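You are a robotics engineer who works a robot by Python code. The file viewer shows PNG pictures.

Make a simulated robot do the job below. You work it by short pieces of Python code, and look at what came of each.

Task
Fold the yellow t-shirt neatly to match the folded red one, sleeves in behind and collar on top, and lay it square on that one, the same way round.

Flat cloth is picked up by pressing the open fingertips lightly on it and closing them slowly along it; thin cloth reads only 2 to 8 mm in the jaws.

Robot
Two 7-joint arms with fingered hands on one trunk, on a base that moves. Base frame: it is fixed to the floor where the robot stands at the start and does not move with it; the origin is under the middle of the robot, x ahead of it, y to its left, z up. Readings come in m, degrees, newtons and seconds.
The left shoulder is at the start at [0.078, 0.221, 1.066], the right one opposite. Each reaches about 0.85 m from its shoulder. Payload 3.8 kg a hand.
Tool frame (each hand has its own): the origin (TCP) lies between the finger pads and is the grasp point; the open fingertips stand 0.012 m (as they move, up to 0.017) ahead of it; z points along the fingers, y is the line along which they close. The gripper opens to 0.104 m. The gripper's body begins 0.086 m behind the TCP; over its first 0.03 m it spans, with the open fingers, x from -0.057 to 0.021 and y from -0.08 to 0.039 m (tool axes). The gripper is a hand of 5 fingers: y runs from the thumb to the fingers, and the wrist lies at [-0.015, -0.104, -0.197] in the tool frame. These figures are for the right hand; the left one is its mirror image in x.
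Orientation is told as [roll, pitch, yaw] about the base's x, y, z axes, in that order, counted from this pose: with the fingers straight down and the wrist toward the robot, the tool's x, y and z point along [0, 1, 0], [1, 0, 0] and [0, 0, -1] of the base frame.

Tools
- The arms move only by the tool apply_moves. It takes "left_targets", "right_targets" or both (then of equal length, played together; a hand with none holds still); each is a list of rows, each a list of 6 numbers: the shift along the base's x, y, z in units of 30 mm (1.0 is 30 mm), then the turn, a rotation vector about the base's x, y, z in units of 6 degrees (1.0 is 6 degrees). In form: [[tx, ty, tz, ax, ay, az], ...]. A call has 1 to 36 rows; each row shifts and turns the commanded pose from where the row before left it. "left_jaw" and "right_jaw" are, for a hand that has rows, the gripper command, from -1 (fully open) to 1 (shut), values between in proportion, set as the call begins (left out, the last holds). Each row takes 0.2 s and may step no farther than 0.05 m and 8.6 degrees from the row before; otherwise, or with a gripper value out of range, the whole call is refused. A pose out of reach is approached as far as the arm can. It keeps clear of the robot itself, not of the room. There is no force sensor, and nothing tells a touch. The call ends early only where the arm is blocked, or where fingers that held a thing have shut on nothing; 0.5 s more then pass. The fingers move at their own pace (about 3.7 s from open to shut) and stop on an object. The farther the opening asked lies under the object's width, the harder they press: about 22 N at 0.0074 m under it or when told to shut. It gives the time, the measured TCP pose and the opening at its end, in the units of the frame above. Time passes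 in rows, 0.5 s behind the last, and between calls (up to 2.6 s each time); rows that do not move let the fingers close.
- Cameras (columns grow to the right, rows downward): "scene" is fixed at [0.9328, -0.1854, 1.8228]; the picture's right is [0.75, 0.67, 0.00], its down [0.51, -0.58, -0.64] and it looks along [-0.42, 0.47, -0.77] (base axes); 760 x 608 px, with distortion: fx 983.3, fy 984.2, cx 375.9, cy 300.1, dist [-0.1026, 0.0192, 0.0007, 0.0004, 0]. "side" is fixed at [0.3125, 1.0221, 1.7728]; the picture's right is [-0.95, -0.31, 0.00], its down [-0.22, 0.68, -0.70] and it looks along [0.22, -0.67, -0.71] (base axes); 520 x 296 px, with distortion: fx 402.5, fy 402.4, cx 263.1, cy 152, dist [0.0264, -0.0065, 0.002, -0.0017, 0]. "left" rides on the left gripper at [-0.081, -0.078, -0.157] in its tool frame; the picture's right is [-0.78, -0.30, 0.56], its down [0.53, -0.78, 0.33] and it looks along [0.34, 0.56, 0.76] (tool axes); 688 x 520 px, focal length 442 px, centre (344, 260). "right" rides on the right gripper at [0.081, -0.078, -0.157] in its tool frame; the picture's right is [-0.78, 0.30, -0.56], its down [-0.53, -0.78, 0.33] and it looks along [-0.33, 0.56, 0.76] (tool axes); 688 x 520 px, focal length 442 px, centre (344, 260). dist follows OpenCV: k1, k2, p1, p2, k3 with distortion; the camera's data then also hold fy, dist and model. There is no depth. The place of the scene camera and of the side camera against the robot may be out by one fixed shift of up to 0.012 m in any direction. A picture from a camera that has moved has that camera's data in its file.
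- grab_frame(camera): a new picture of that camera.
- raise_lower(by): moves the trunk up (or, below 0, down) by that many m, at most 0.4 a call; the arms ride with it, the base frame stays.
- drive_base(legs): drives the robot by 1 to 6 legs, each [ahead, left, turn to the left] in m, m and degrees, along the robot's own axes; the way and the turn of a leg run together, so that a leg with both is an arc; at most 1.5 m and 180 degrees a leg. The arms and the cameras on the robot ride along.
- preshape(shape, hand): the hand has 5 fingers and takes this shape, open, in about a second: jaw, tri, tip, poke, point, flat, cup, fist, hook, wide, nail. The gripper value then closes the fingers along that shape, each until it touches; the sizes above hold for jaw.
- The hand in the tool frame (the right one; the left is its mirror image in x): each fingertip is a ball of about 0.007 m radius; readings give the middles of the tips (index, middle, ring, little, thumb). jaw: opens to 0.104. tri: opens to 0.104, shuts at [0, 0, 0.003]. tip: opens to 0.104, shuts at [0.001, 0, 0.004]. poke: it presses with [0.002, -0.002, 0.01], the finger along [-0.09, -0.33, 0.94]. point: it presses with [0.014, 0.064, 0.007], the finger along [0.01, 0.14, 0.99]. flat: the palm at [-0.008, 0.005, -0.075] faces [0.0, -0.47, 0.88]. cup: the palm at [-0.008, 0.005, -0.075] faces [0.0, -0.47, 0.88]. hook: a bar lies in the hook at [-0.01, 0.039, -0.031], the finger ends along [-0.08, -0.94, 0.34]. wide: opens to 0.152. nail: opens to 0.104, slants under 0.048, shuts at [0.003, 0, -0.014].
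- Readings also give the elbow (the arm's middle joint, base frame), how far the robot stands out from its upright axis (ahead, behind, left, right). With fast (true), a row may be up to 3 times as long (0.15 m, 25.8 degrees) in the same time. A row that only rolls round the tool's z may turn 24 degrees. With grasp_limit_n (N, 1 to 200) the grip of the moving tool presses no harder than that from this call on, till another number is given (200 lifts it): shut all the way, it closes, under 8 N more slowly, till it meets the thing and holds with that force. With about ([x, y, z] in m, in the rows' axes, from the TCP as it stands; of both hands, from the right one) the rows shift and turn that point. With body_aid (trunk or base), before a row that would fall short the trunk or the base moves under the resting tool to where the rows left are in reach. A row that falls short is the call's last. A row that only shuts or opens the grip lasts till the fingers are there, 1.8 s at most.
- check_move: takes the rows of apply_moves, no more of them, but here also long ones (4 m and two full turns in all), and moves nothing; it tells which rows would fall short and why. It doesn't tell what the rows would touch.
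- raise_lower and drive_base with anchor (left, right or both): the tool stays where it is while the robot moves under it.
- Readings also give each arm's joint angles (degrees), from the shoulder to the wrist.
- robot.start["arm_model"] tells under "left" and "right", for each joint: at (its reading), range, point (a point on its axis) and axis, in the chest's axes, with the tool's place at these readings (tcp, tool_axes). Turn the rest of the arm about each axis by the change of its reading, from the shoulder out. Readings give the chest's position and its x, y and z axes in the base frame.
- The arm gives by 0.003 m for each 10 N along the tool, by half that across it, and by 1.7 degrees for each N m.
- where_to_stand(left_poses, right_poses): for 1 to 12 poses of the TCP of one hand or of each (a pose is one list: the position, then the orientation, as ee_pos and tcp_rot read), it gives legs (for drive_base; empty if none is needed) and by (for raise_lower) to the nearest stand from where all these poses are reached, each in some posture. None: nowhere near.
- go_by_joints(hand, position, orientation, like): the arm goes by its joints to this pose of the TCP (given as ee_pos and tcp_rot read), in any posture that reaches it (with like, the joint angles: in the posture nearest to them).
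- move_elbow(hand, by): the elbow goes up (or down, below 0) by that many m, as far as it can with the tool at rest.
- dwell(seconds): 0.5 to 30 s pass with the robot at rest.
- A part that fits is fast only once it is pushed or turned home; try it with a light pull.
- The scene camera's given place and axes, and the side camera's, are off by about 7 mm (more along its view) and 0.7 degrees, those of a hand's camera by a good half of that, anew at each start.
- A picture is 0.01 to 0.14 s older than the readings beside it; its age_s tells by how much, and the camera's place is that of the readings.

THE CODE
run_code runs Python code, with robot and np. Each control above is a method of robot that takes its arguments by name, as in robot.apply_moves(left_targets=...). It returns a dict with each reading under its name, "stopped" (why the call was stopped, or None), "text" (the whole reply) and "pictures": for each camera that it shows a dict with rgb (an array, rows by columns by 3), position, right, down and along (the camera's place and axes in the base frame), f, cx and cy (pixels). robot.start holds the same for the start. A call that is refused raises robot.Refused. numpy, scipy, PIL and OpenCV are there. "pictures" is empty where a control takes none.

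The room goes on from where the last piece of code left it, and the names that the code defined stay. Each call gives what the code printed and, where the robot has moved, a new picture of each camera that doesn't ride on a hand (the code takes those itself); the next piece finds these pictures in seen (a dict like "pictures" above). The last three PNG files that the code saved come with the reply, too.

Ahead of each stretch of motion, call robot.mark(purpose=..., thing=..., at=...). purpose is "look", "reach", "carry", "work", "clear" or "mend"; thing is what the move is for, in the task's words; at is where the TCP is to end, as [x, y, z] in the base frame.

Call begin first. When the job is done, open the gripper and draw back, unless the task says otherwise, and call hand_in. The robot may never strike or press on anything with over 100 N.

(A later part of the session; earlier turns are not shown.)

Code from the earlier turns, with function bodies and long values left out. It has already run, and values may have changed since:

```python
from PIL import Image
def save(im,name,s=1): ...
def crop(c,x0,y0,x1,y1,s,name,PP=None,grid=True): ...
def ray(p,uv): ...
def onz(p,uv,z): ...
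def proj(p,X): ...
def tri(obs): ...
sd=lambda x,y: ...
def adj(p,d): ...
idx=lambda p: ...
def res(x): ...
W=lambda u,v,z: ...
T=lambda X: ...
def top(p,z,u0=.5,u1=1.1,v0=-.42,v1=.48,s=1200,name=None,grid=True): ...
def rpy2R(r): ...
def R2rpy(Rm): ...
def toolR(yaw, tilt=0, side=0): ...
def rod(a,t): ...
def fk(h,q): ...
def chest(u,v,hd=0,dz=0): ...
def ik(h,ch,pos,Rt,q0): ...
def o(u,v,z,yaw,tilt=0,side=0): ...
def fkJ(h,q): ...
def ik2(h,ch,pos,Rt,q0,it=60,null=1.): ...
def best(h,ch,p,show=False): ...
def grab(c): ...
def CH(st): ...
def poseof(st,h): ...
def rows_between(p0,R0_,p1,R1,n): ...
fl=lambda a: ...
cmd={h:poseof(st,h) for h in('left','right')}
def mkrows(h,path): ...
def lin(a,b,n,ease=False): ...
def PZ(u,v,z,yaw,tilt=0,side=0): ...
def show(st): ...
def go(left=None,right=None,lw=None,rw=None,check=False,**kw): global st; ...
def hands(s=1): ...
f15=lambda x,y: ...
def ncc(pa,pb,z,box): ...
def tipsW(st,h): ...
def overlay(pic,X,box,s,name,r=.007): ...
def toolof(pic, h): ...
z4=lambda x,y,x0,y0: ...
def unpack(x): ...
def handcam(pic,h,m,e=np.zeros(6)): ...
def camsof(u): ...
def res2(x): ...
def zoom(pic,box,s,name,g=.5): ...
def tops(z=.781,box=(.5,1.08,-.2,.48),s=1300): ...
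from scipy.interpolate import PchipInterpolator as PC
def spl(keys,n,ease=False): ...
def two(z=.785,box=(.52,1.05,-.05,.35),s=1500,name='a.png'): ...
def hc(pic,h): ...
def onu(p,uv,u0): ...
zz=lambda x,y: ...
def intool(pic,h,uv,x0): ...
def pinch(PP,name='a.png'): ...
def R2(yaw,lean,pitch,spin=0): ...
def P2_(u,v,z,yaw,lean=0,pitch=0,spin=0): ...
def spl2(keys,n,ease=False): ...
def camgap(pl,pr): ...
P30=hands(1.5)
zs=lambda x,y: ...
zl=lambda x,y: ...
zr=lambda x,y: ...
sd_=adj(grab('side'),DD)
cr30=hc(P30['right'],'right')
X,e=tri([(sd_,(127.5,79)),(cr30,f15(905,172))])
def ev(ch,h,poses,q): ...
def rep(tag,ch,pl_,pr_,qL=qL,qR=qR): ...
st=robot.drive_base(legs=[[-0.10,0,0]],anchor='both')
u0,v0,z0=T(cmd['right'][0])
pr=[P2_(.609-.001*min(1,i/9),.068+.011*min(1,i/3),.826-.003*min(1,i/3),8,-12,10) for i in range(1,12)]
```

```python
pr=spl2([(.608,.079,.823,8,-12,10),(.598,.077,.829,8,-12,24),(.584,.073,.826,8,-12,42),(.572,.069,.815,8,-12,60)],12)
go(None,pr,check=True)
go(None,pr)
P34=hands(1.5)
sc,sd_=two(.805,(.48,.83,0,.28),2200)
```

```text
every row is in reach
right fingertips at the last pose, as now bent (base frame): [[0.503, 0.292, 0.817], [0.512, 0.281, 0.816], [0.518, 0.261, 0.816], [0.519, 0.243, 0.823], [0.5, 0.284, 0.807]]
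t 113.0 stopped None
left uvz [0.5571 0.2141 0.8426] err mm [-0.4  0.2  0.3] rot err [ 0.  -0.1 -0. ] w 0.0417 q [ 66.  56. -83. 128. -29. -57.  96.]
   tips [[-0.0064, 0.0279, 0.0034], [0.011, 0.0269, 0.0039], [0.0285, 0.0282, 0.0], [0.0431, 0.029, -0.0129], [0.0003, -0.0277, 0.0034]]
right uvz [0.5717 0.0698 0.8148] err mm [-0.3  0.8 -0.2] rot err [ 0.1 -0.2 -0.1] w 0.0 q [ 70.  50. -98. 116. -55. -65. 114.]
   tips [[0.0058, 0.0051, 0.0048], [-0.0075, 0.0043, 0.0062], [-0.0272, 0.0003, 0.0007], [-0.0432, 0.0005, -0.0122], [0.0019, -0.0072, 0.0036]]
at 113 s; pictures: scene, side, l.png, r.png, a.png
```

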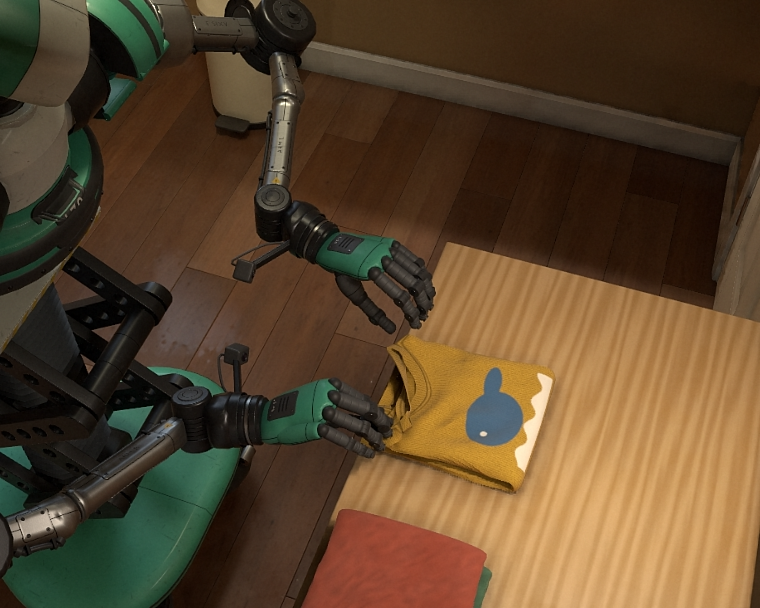

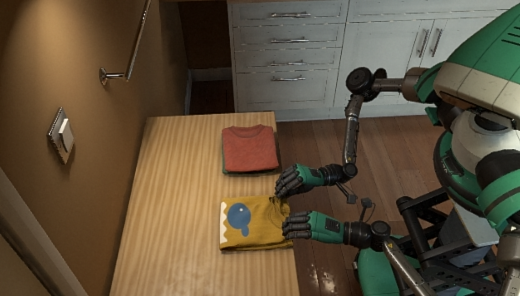

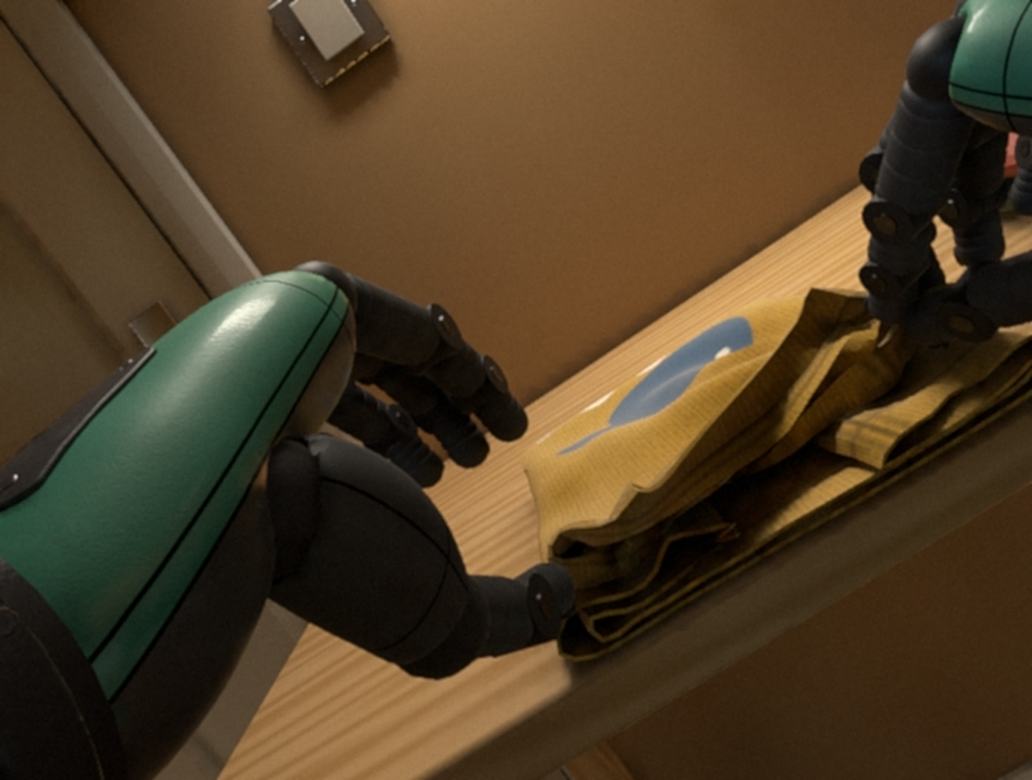

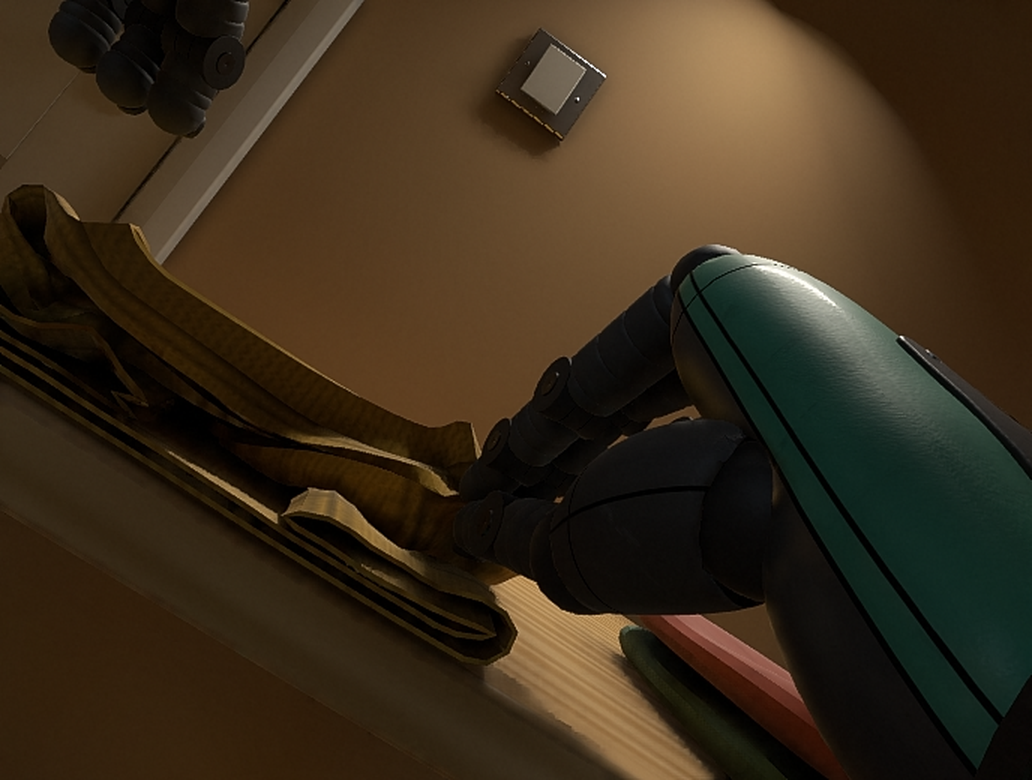

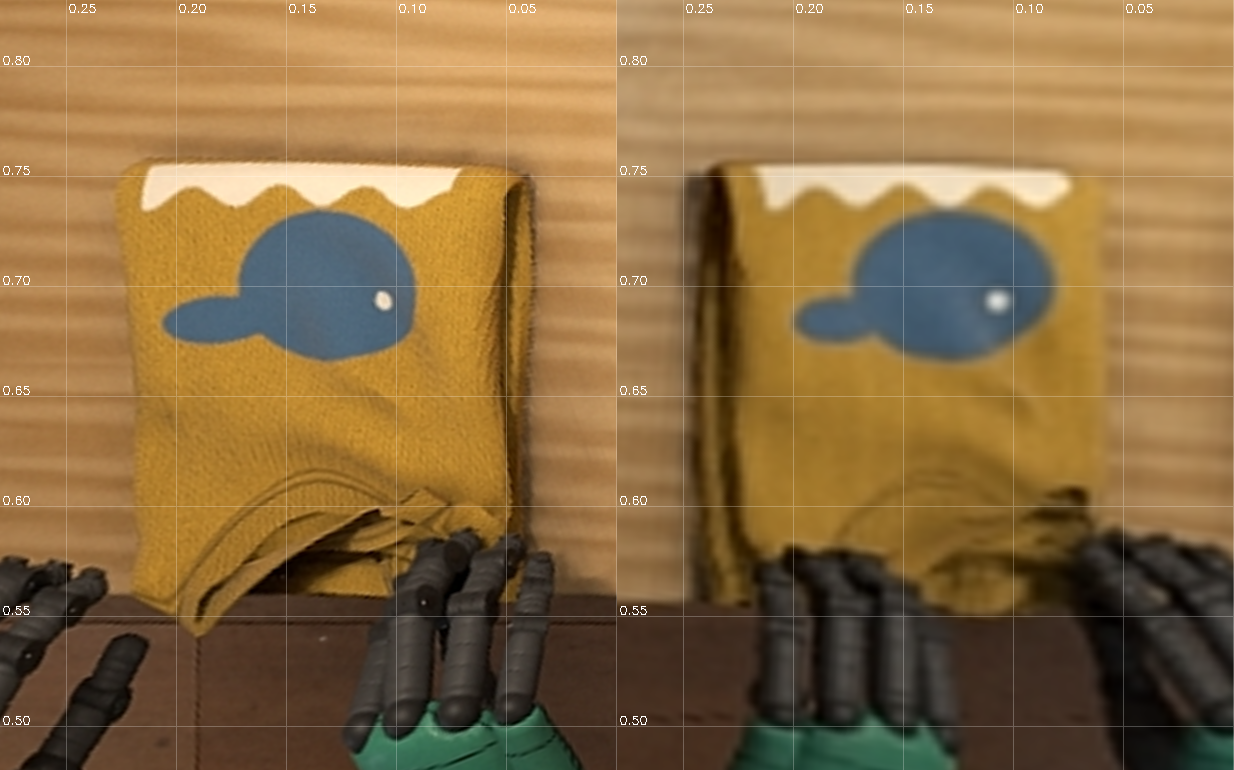

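```python
pr=spl2([(.572,.069,.815,8,-12,60),(.568,.069,.824,8,-12,59),(.562,.069,.833,8,-12,56),(.550,.069,.840,8,-12,50),(.540,.069,.842,8,-12,46)],12)
go(None,pr,rw=.05)
P35=hands(1.5)
sc,sd_=two(.805,(.48,.83,0,.28),2200)
```

```text
t 115.7 stopped None
left uvz [0.557  0.214  0.8425] err mm [-0.5  0.1  0.2] rot err [ 0.  -0.1 -0. ] w 0.0417 q [ 66.  56. -83. 128. -29. -57.  96.]
   tips [[-0.0064, 0.0279, 0.0034], [0.011, 0.0269, 0.0039], [0.0285, 0.0282, 0.0], [0.0431, 0.029, -0.0129], [0.0003, -0.0277, 0.0034]]
right uvz [0.5401 0.0693 0.8426] err mm [0.1 0.3 0.6] rot err [ 0.2 -0.2 -0.1] w 0.0493 q [ 74.  56. -94. 131. -30. -64. 101.]
   tips [[0.0061, 0.0322, 0.0041], [-0.0107, 0.032, 0.0043], [-0.0267, 0.033, -0.0011], [-0.0436, 0.0343, -0.0118], [0.0001, -0.0336, 0.0029]]
at 116 s; pictures: scene, side, l.png, r.png, a.png
```

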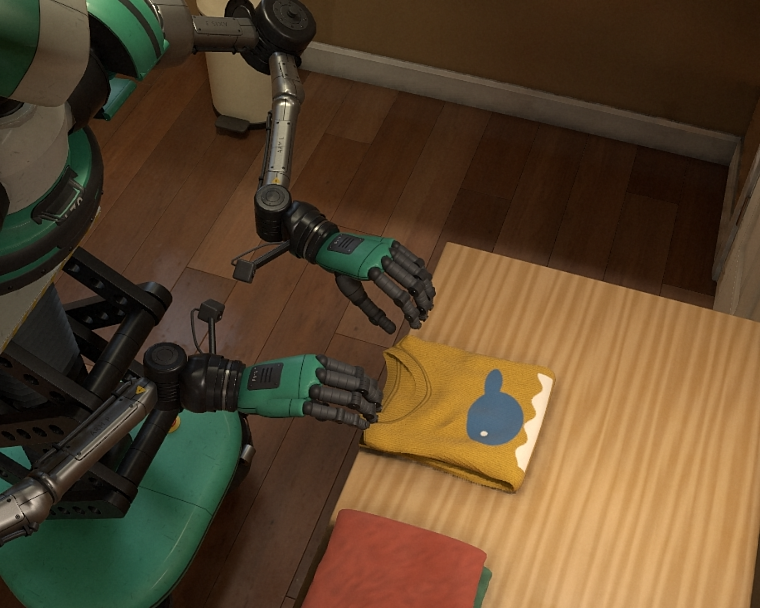

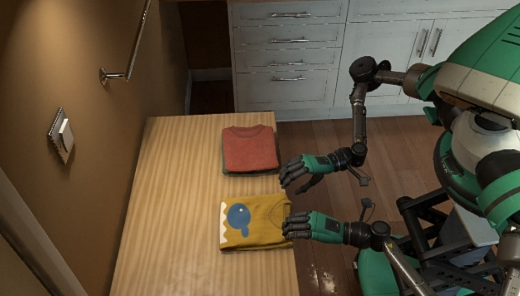

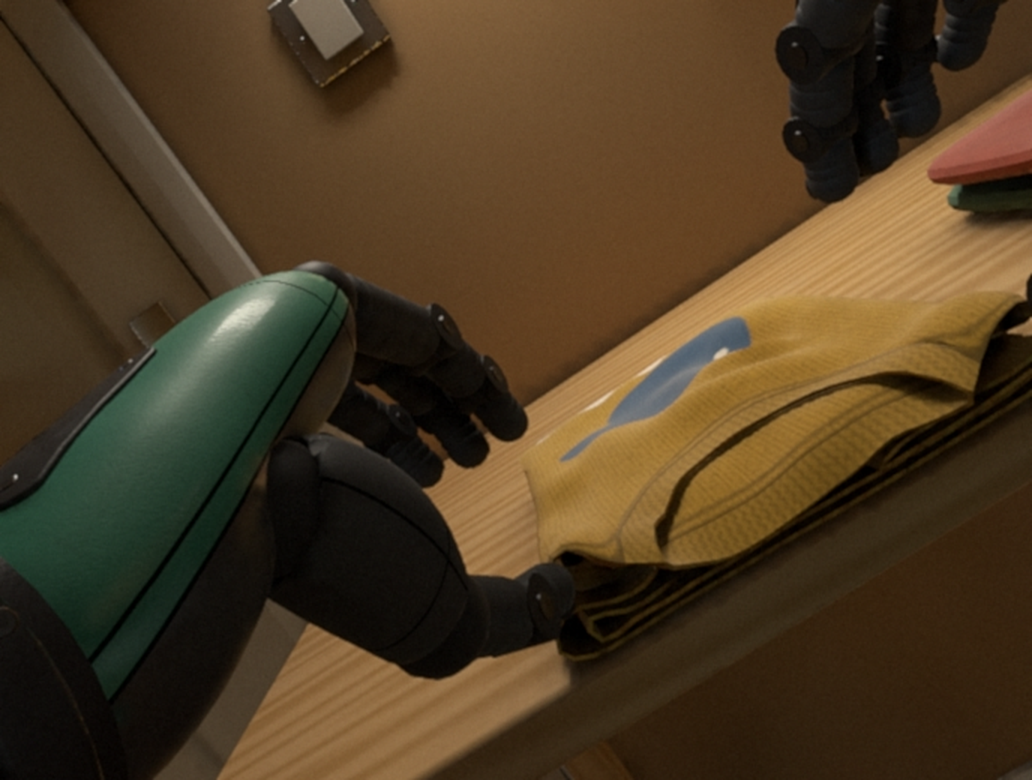

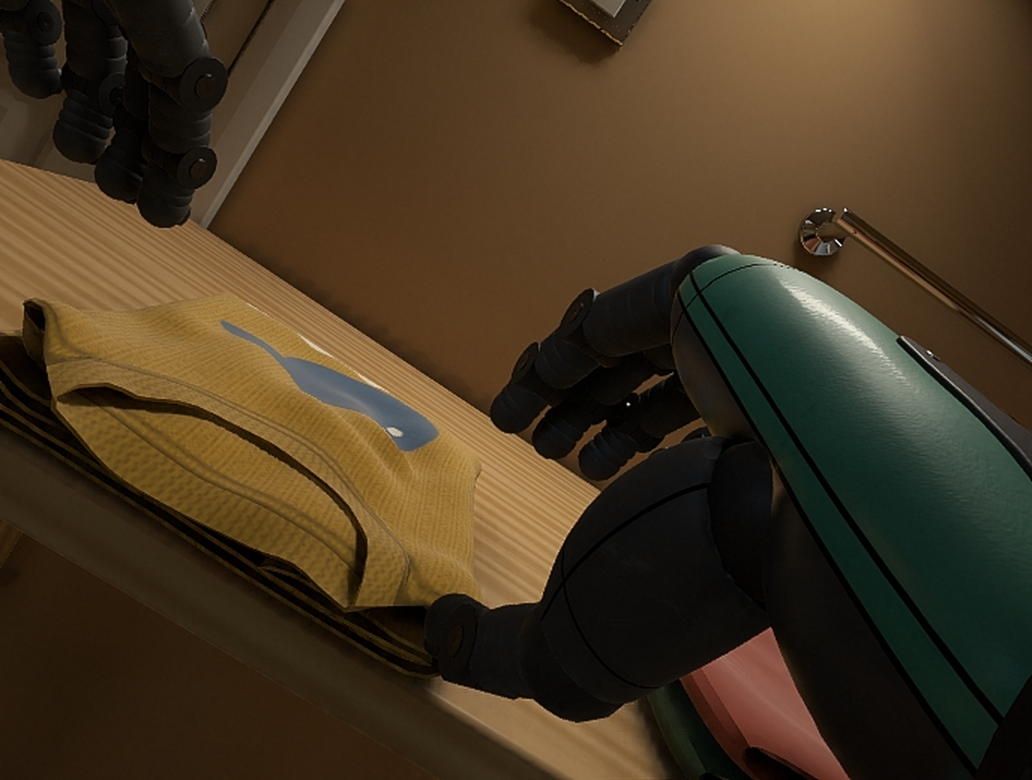

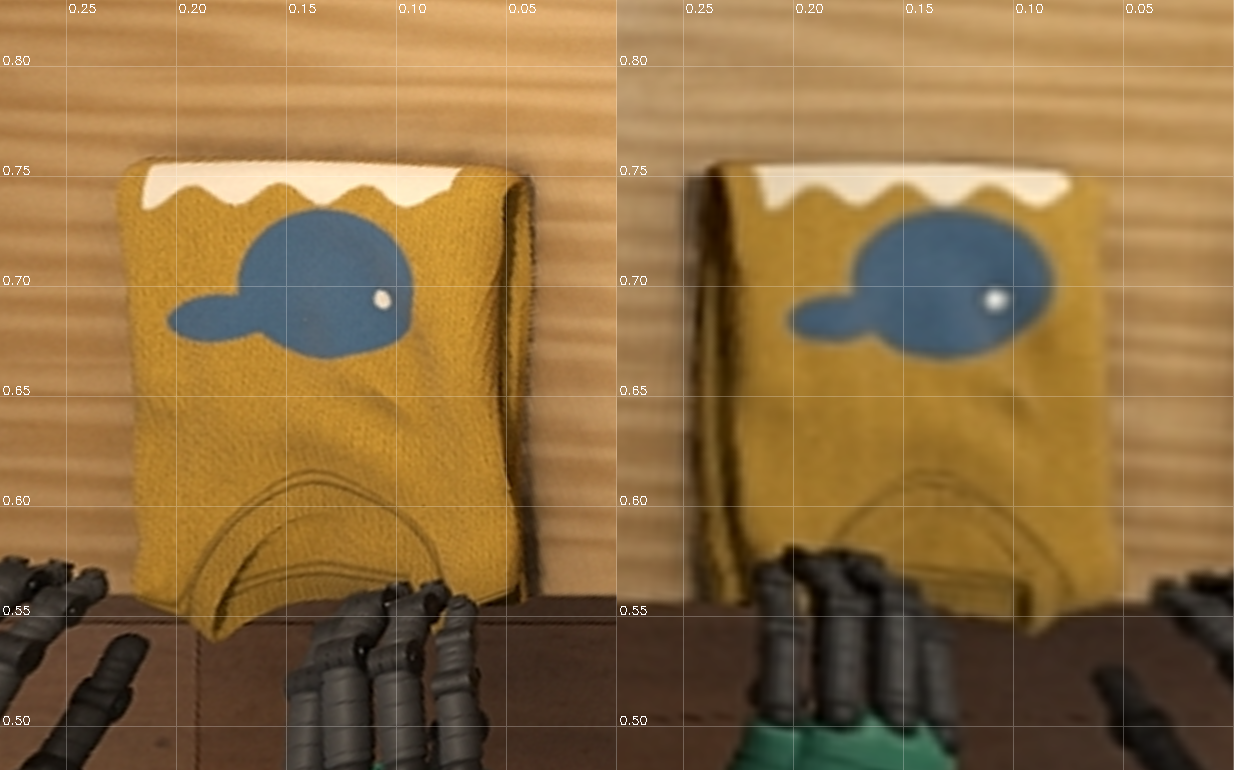

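```python
X=np.r_[tipsW(st,'left'),tipsW(st,'right')]
edge=np.array([W(.554,v,.777) for v in np.arange(-.02,.32,.02)])
overlay(sc,np.r_[X],(330,280,470,470),6,'a.png')
overlay(sd_,X,(255,165,325,255),12,'b.png')
print([T(x).round(4).tolist() for x in X])
```

```text
[[0.5765, 0.2034, 0.8609], [0.5804, 0.2203, 0.859], [0.5828, 0.2379, 0.8619], [0.5778, 0.2546, 0.8706], [0.541, 0.2174, 0.8199], [0.5629, 0.0803, 0.8638], [0.567, 0.0641, 0.8628], [0.5678, 0.0476, 0.8665], [0.5652, 0.0292, 0.8739], [0.5199, 0.0655, 0.8159]]
at 116 s; pictures: a.png, b.png
```

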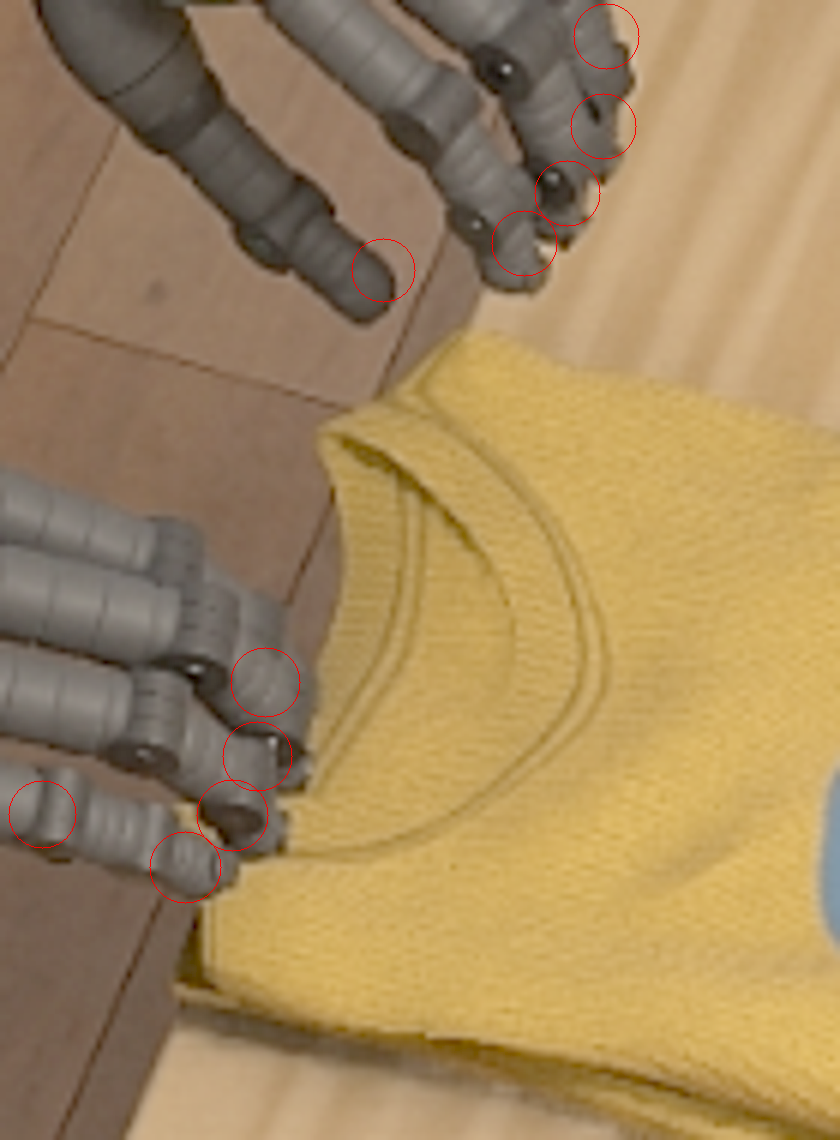

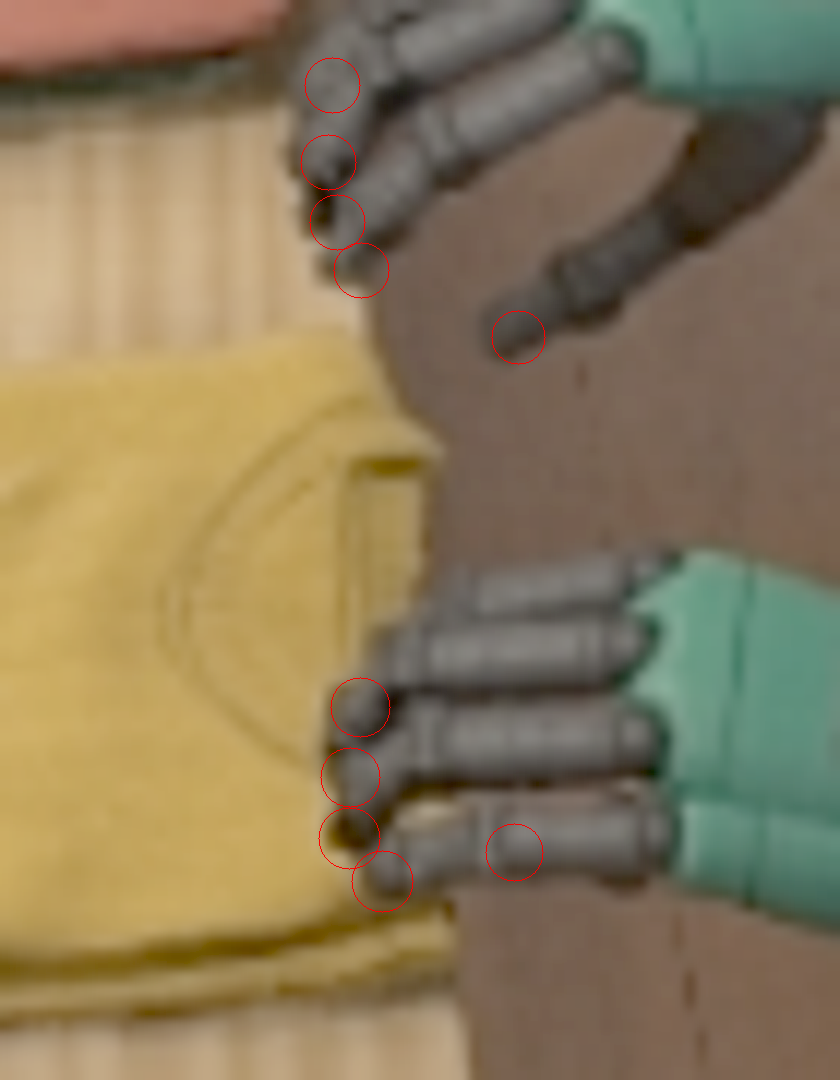

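```python
EDGE={'left':.556,'right':.550};ZC={'left':.8015,'right':.797};VV={'left':.206,'right':.069}
SG={'left':1,'right':-1}
def atF(h,du,dz,pitch,w):
    s=SG[h];Rm=R2(-8*s,12*s,pitch)
    F=W(EDGE[h]+du,VV[h],ZC[h]+dz)
    return (F-Rm@np.array([.0025*s,w/2+.007,.004]),Rm)
def splF(h,keys,n):
    K=np.array(keys,float);f=PC(np.linspace(0,1,len(K)),K);return [atF(h,*f(x)) for x in np.arange(1,n+1)/n]
PP_={}
for h in('left','right'):
    a=atF(h,.033,.022,39,.055)
    PP_[h]=lin(cmd[h],a,5)+splF(h,[(.033,.022,39,.055),(.034,.006,38,.055),(.034,-.002,38,.055)],5)
    print(h,[T(p+Rm@np.array([0,-.0355,.003])).round(3).tolist() for p,Rm in PP_[h]])
robot.mark(purpose="reach",thing="folded yellow t-shirt, collar end",at=fl(PP_['left'][-1][0]))
go(PP_['left'],PP_['right'],check=True)
go(PP_['left'],PP_['right'],lw=.055,rw=.055)
P36=hands(1.5)
```

```text
left [[0.536, 0.217, 0.807], [0.536, 0.216, 0.8], [0.535, 0.215, 0.793], [0.535, 0.214, 0.786], [0.535, 0.213, 0.779], [0.535, 0.213, 0.772], [0.535, 0.213, 0.767], [0.535, 0.213, 0.762], [0.535, 0.213, 0.759], [0.535, 0.213, 0.756]]
right [[0.521, 0.064, 0.806], [0.523, 0.064, 0.798], [0.525, 0.063, 0.79], [0.527, 0.062, 0.783], [0.529, 0.062, 0.775], [0.529, 0.062, 0.768], [0.529, 0.062, 0.762], [0.529, 0.062, 0.758], [0.529, 0.062, 0.754], [0.529, 0.062, 0.752]]
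every row is in reach
left fingertips at the last pose, as now bent (base frame): [[0.462, 0.406, 0.797], [0.459, 0.423, 0.795], [0.454, 0.44, 0.797], [0.444, 0.454, 0.807], [0.418, 0.403, 0.761]]
right fingertips at the last pose, as now bent (base frame): [[0.506, 0.293, 0.795], [0.516, 0.28, 0.793], [0.524, 0.265, 0.796], [0.529, 0.248, 0.804], [0.467, 0.261, 0.754]]
t 118.0 stopped None
left uvz [0.5604 0.2098 0.7812] err mm [-0.3  0.7  0.2] rot err [ 0.1 -0.3  0.2] w 0.0541 q [ 62.  52. -83. 121. -26. -54.  96.]
   tips [[-0.0055, 0.035, 0.0046], [0.0116, 0.0352, 0.004], [0.0281, 0.0356, -0.0001], [0.0429, 0.0372, -0.0134], [0.0001, -0.0356, 0.0027]]
right uvz [0.5541 0.0665 0.7767] err mm [-0.6  0.6  0.2] rot err [ 0.2 -0.3  0. ] w 0.0542 q [ 72.  53. -95. 122. -26. -58. 103.]
   tips [[0.0068, 0.0353, 0.0044], [-0.0116, 0.0343, 0.0036], [-0.0268, 0.0355, 0.0], [-0.0427, 0.037, -0.0123], [0.0005, -0.0346, 0.003]]
at 118 s; pictures: scene, side, l.png, r.png
```

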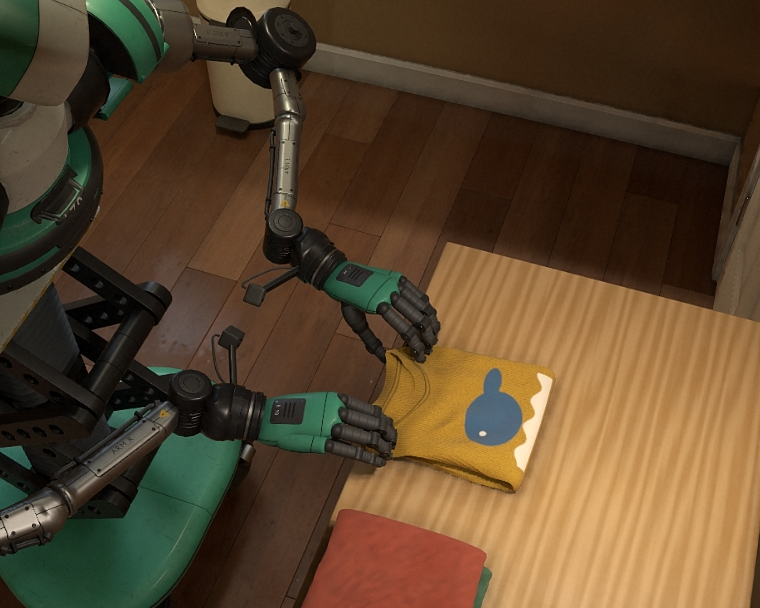

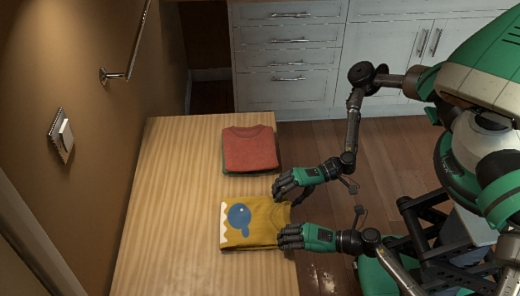

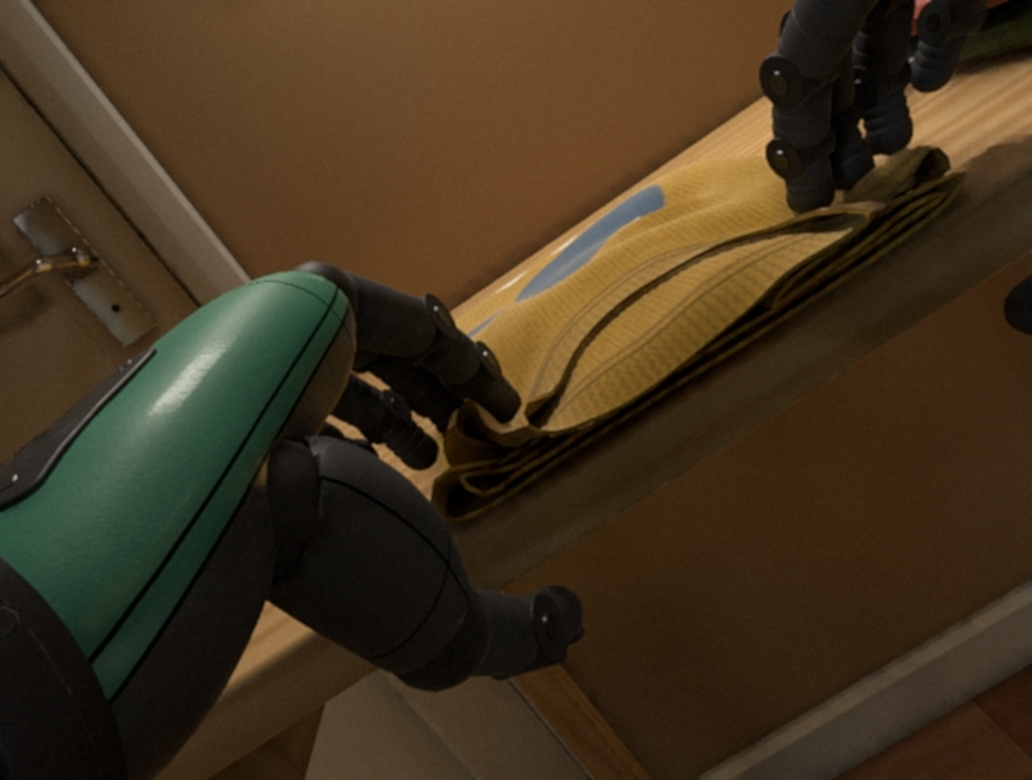

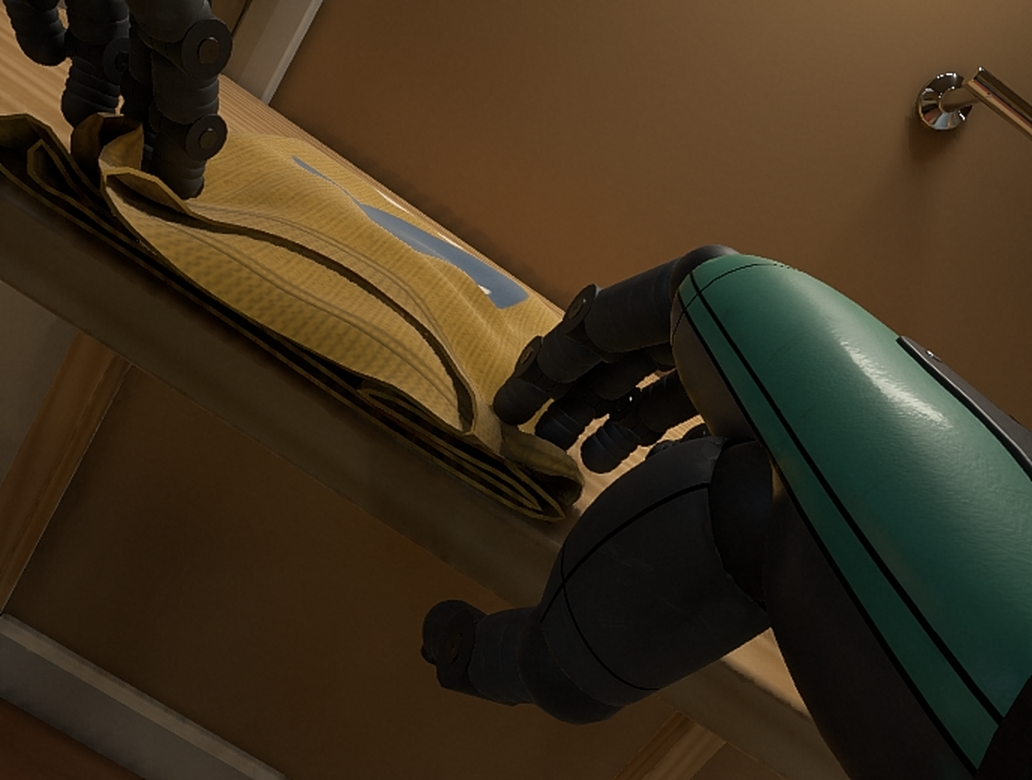

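```python
robot.mark(purpose="work",thing="folded yellow t-shirt, slide its collar end over the table's edge",at=fl(atF('left',.005,-.006,58,.055)[0]))
go(*[splF(h,[(.034,-.002,38,.055),(.033,-.006,38,.055)],2) for h in('left','right')])
```

```text
t 119.0 stopped None
left uvz [0.5587 0.2099 0.7786] err mm [-1.   0.7  1.6] rot err [ 0.3 -0.5  0.2] w 0.0553 q [ 62.  52. -84. 121. -27. -54.  97.]
   tips [[-0.0055, 0.035, 0.0046], [0.0115, 0.0359, 0.0043], [0.0281, 0.0356, -0.0001], [0.0429, 0.0372, -0.0134], [0.0001, -0.0356, 0.0027]]
right uvz [0.5531 0.0658 0.7734] err mm [-0.6 -0.   0.9] rot err [ 0.2 -0.3  0. ] w 0.0553 q [ 73.  53. -97. 121. -27. -58. 105.]
   tips [[0.007, 0.0366, 0.0039], [-0.0116, 0.0343, 0.0036], [-0.0268, 0.0355, 0.0], [-0.0427, 0.037, -0.0123], [0.0005, -0.0346, 0.003]]
at 119 s; pictures: scene, side
```

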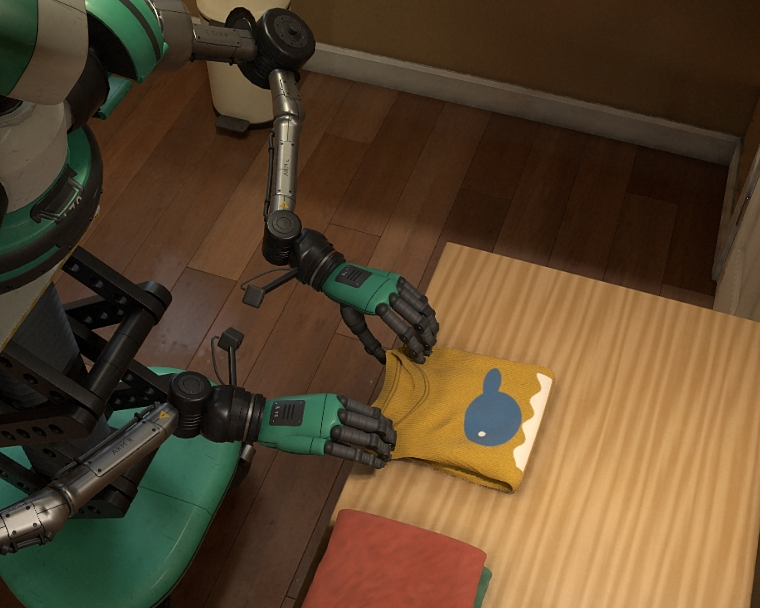

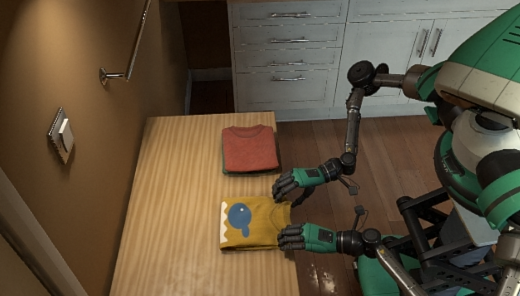

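```python
pl=splF('left',[(.033,-.006,38,.055),(.019,-.0065,48,.055),(.005,-.0065,58,.055)],10)
pr=splF('right',[(.033,-.006,38,.055),(.019,-.007,48,.055),(.005,-.007,58,.055)],10)
go(pl,pr,check=True)
go(pl,pr)
P37=hands(1.5)
sc,sd_=two(.80,(.45,.80,0,.28),2200)
```

```text
every row is in reach
left fingertips at the last pose, as now bent (base frame): [[0.44, 0.396, 0.796], [0.438, 0.413, 0.796], [0.432, 0.43, 0.798], [0.42, 0.443, 0.807], [0.403, 0.398, 0.736]]
right fingertips at the last pose, as now bent (base frame): [[0.48, 0.284, 0.791], [0.491, 0.27, 0.791], [0.498, 0.255, 0.793], [0.5, 0.237, 0.801], [0.455, 0.256, 0.731]]
t 122.6 stopped None
left uvz [0.5391 0.2088 0.7693] err mm [-0.7 -0.3  1.8] rot err [-0.2 -0.3 -0.3] w 0.0541 q [ 53.  50. -88. 114. -65. -61. 114.]
   tips [[-0.0054, 0.0339, 0.0041], [0.0106, 0.0336, 0.0045], [0.0281, 0.0356, -0.0001], [0.0429, 0.0372, -0.0134], [0.0001, -0.0356, 0.0027]]
right uvz [0.5334 0.066  0.7647] err mm [-0.4  0.1  2.2] rot err [ 0.2 -0.3 -0.1] w 0.0556 q [  63.   49. -100.  115.  -62.  -68.  117.]
   tips [[0.0055, 0.0345, 0.0046], [-0.0116, 0.0352, 0.0047], [-0.0268, 0.0355, 0.0], [-0.0427, 0.037, -0.0123], [0.0005, -0.0346, 0.003]]
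at 123 s; pictures: scene, side, l.png, r.png, a.png
```

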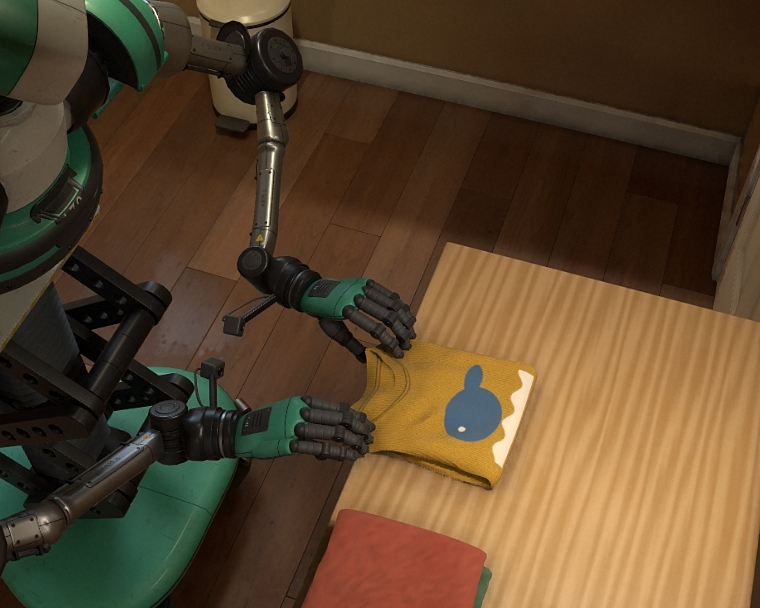

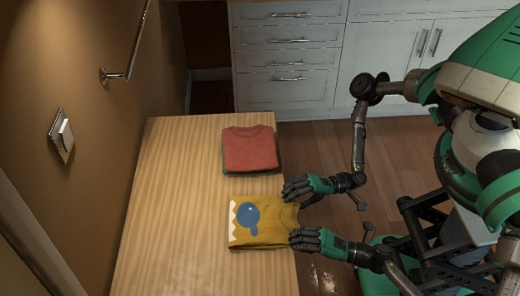

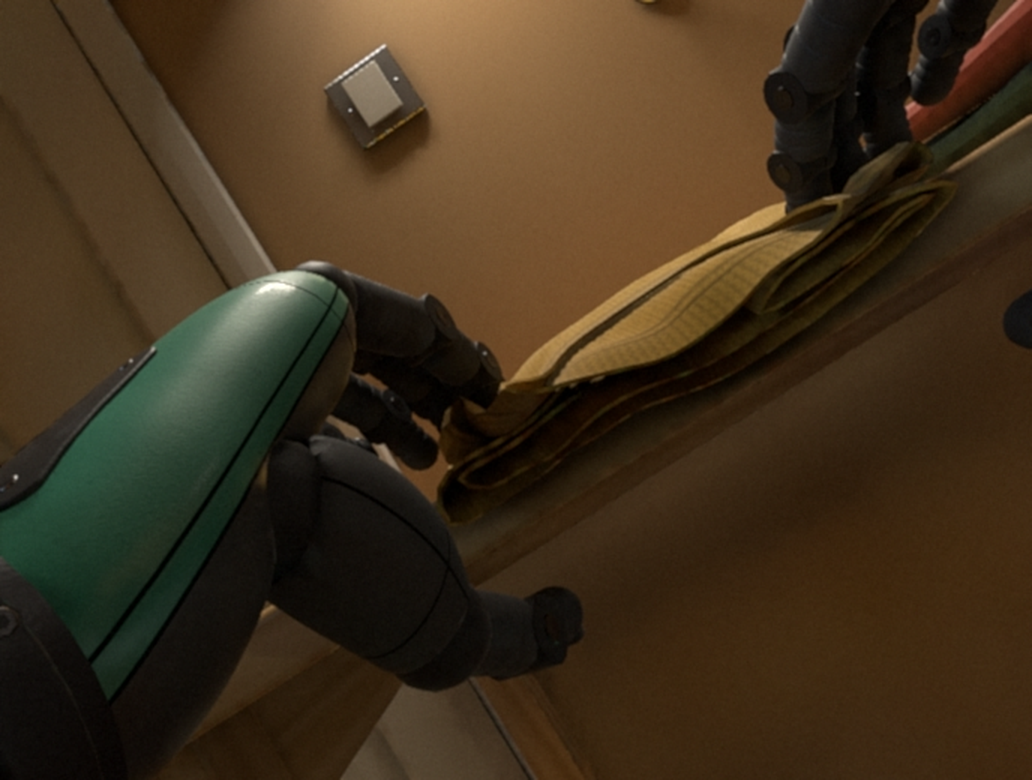

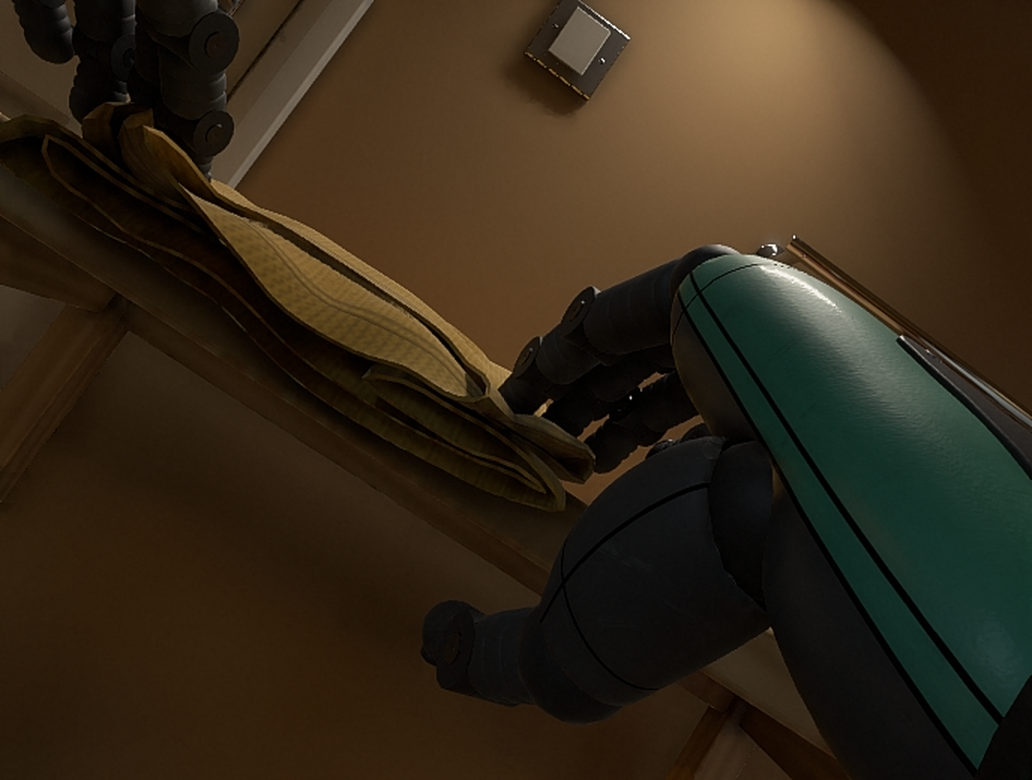

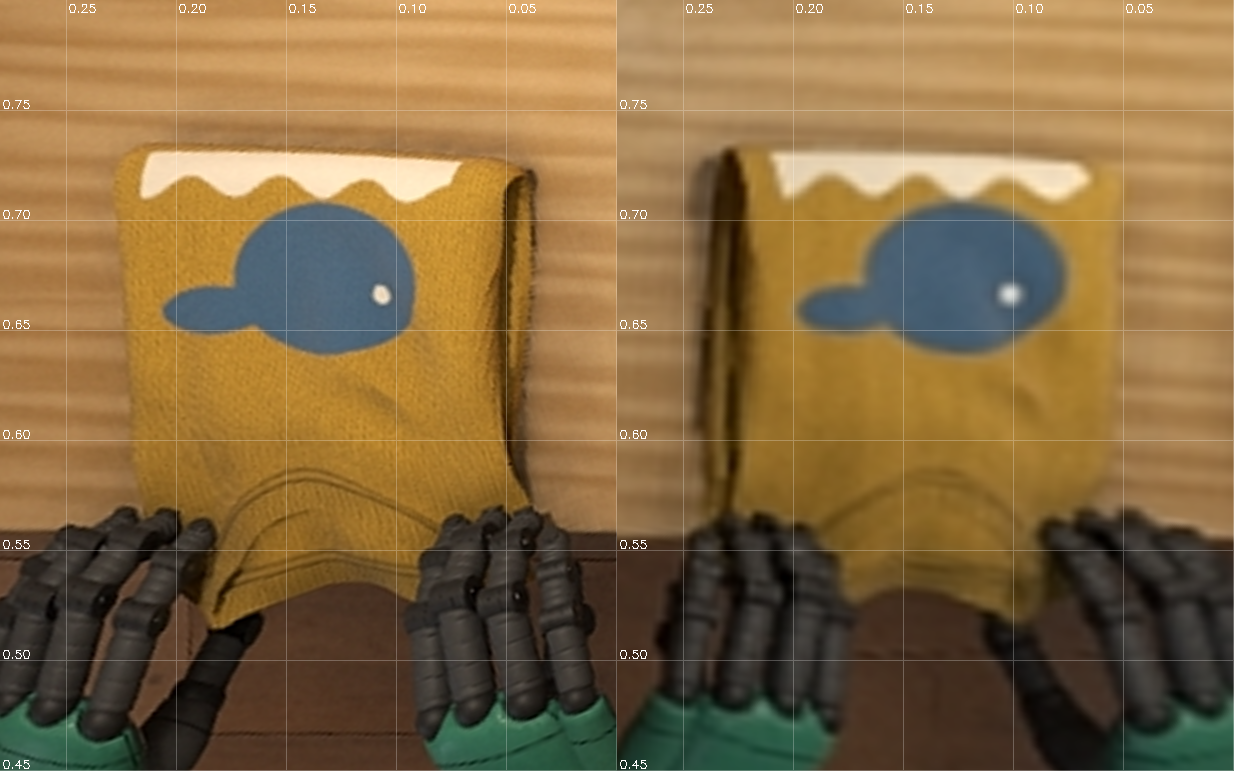

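```python
robot.mark(purpose="reach",thing="folded yellow t-shirt, pinch all layers at both shoulders",at=fl(atF('left',-.002,.001,58,.004)[0]))
def closing(h):
    out=[]
    for i in range(1,13):
        w=max(.004,.055-.0056*i)
        du=np.interp(i,[0,6,9],[.005,.003,-.002]);dz=np.interp(i,[0,6,9],[-.0065,-.0055,.001])
        out.append(atF(h,du,dz,58,w))
    return out
go(closing('left'),closing('right'),lw=0,rw=0)
P38=hands(1.5)
```

```text
t 125.4 stopped None
left uvz [0.5448 0.2057 0.798 ] err mm [-0.8  0.   1.1] rot err [-0.1 -0.1 -0.2] w 0.0 q [ 54.  51. -85. 119. -60. -60. 110.]
   tips [[-0.0071, 0.0065, 0.0052], [0.0117, 0.0067, 0.0064], [0.0274, 0.0005, 0.0005], [0.0434, 0.0012, -0.0116], [0.0002, -0.0109, 0.0043]]
right uvz [0.5393 0.0705 0.7926] err mm [-0.2  1.1  0.2] rot err [-0.1 -0.1 -0. ] w 0.0114 q [ 66.  50. -99. 119. -57. -68. 113.]
   tips [[0.0055, 0.0329, 0.0042], [-0.0128, 0.0057, 0.006], [-0.0268, 0.0074, 0.0], [-0.0427, 0.01, -0.0114], [0.001, -0.0081, 0.0025]]
at 125 s; pictures: scene, side, l.png, r.png
```

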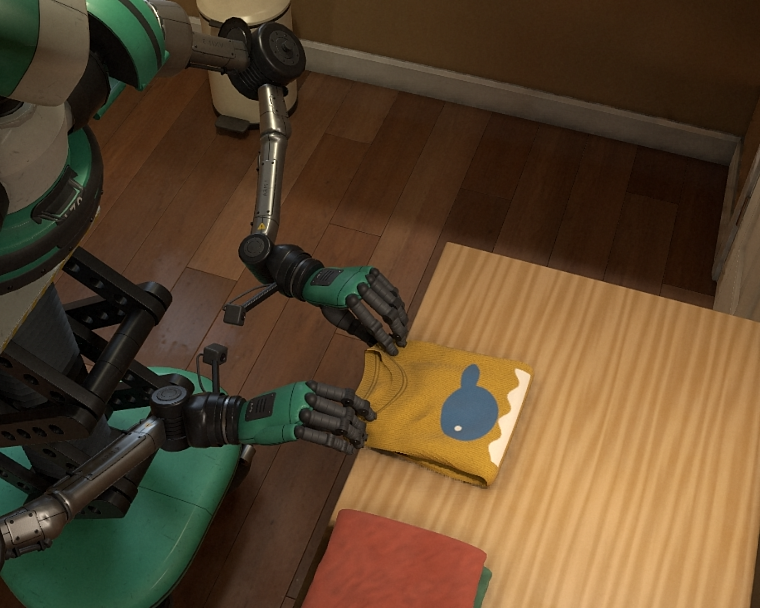

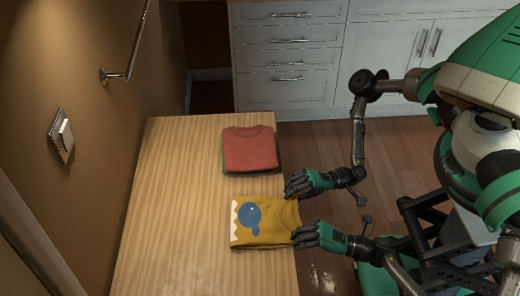

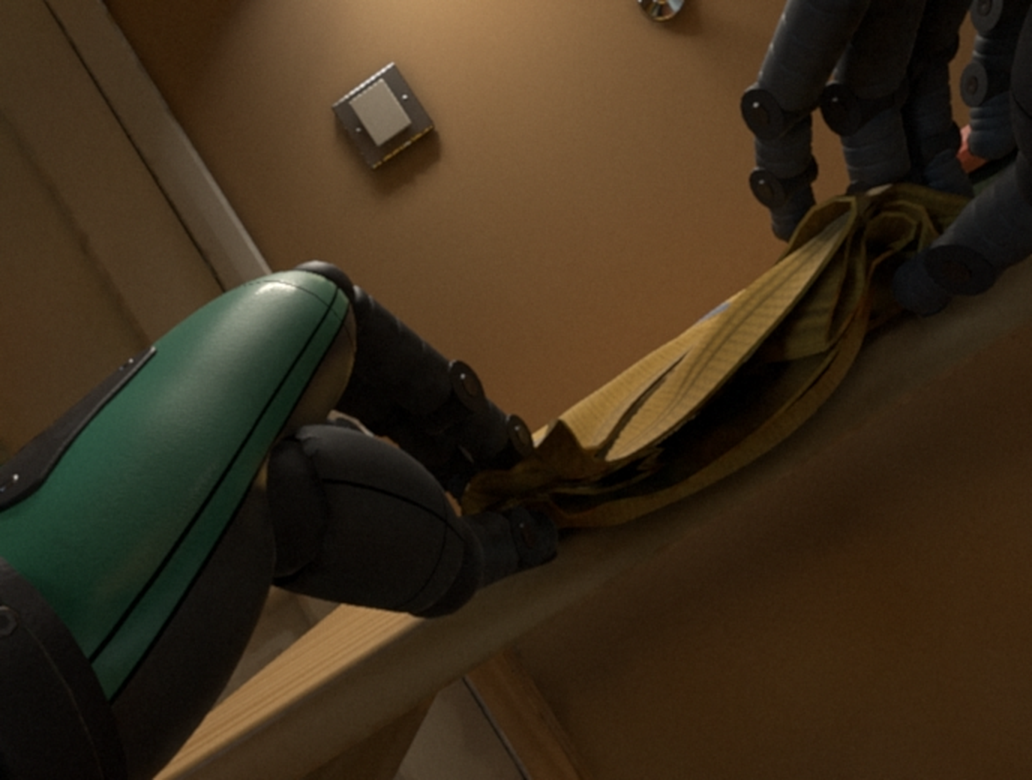

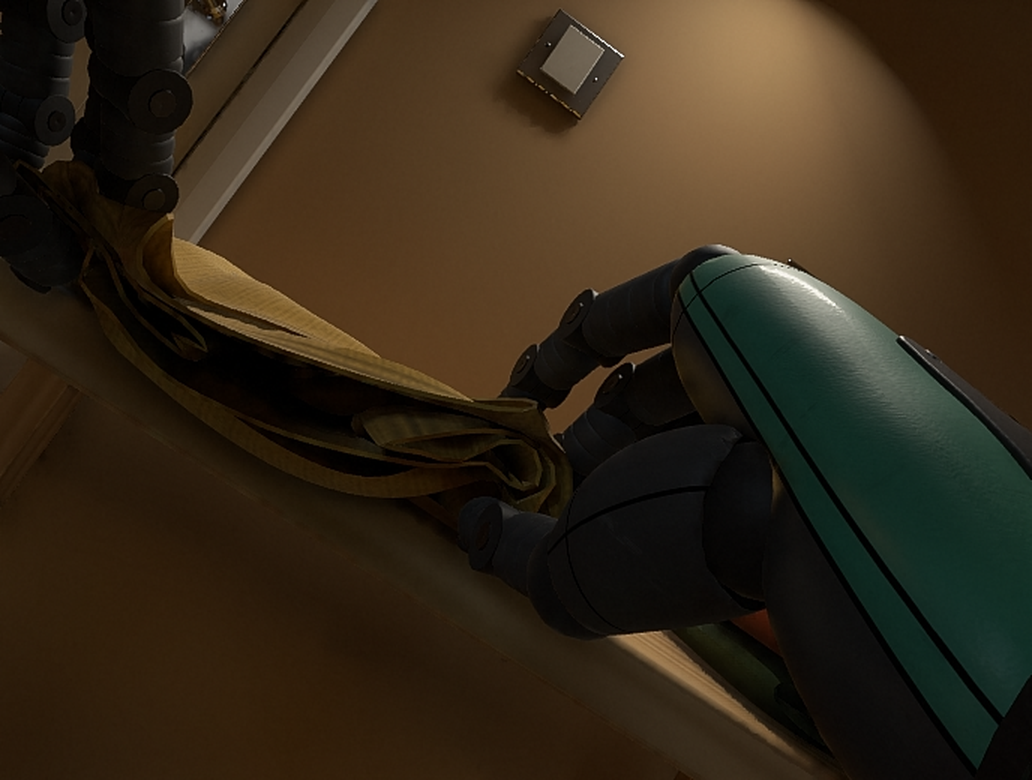

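```python
r=robot.grab_frame(camera='right');print(r['text'])
a=zoom(r['pictures']['right'],(200,170,470,440),3,None,.4);b=zoom(grab('left'),(440,20,688,290),3,None,.45)
Image.fromarray(np.hstack([a,b])).save('a.png')
```

```text
taken
at 128 s; pictures: a.png
```

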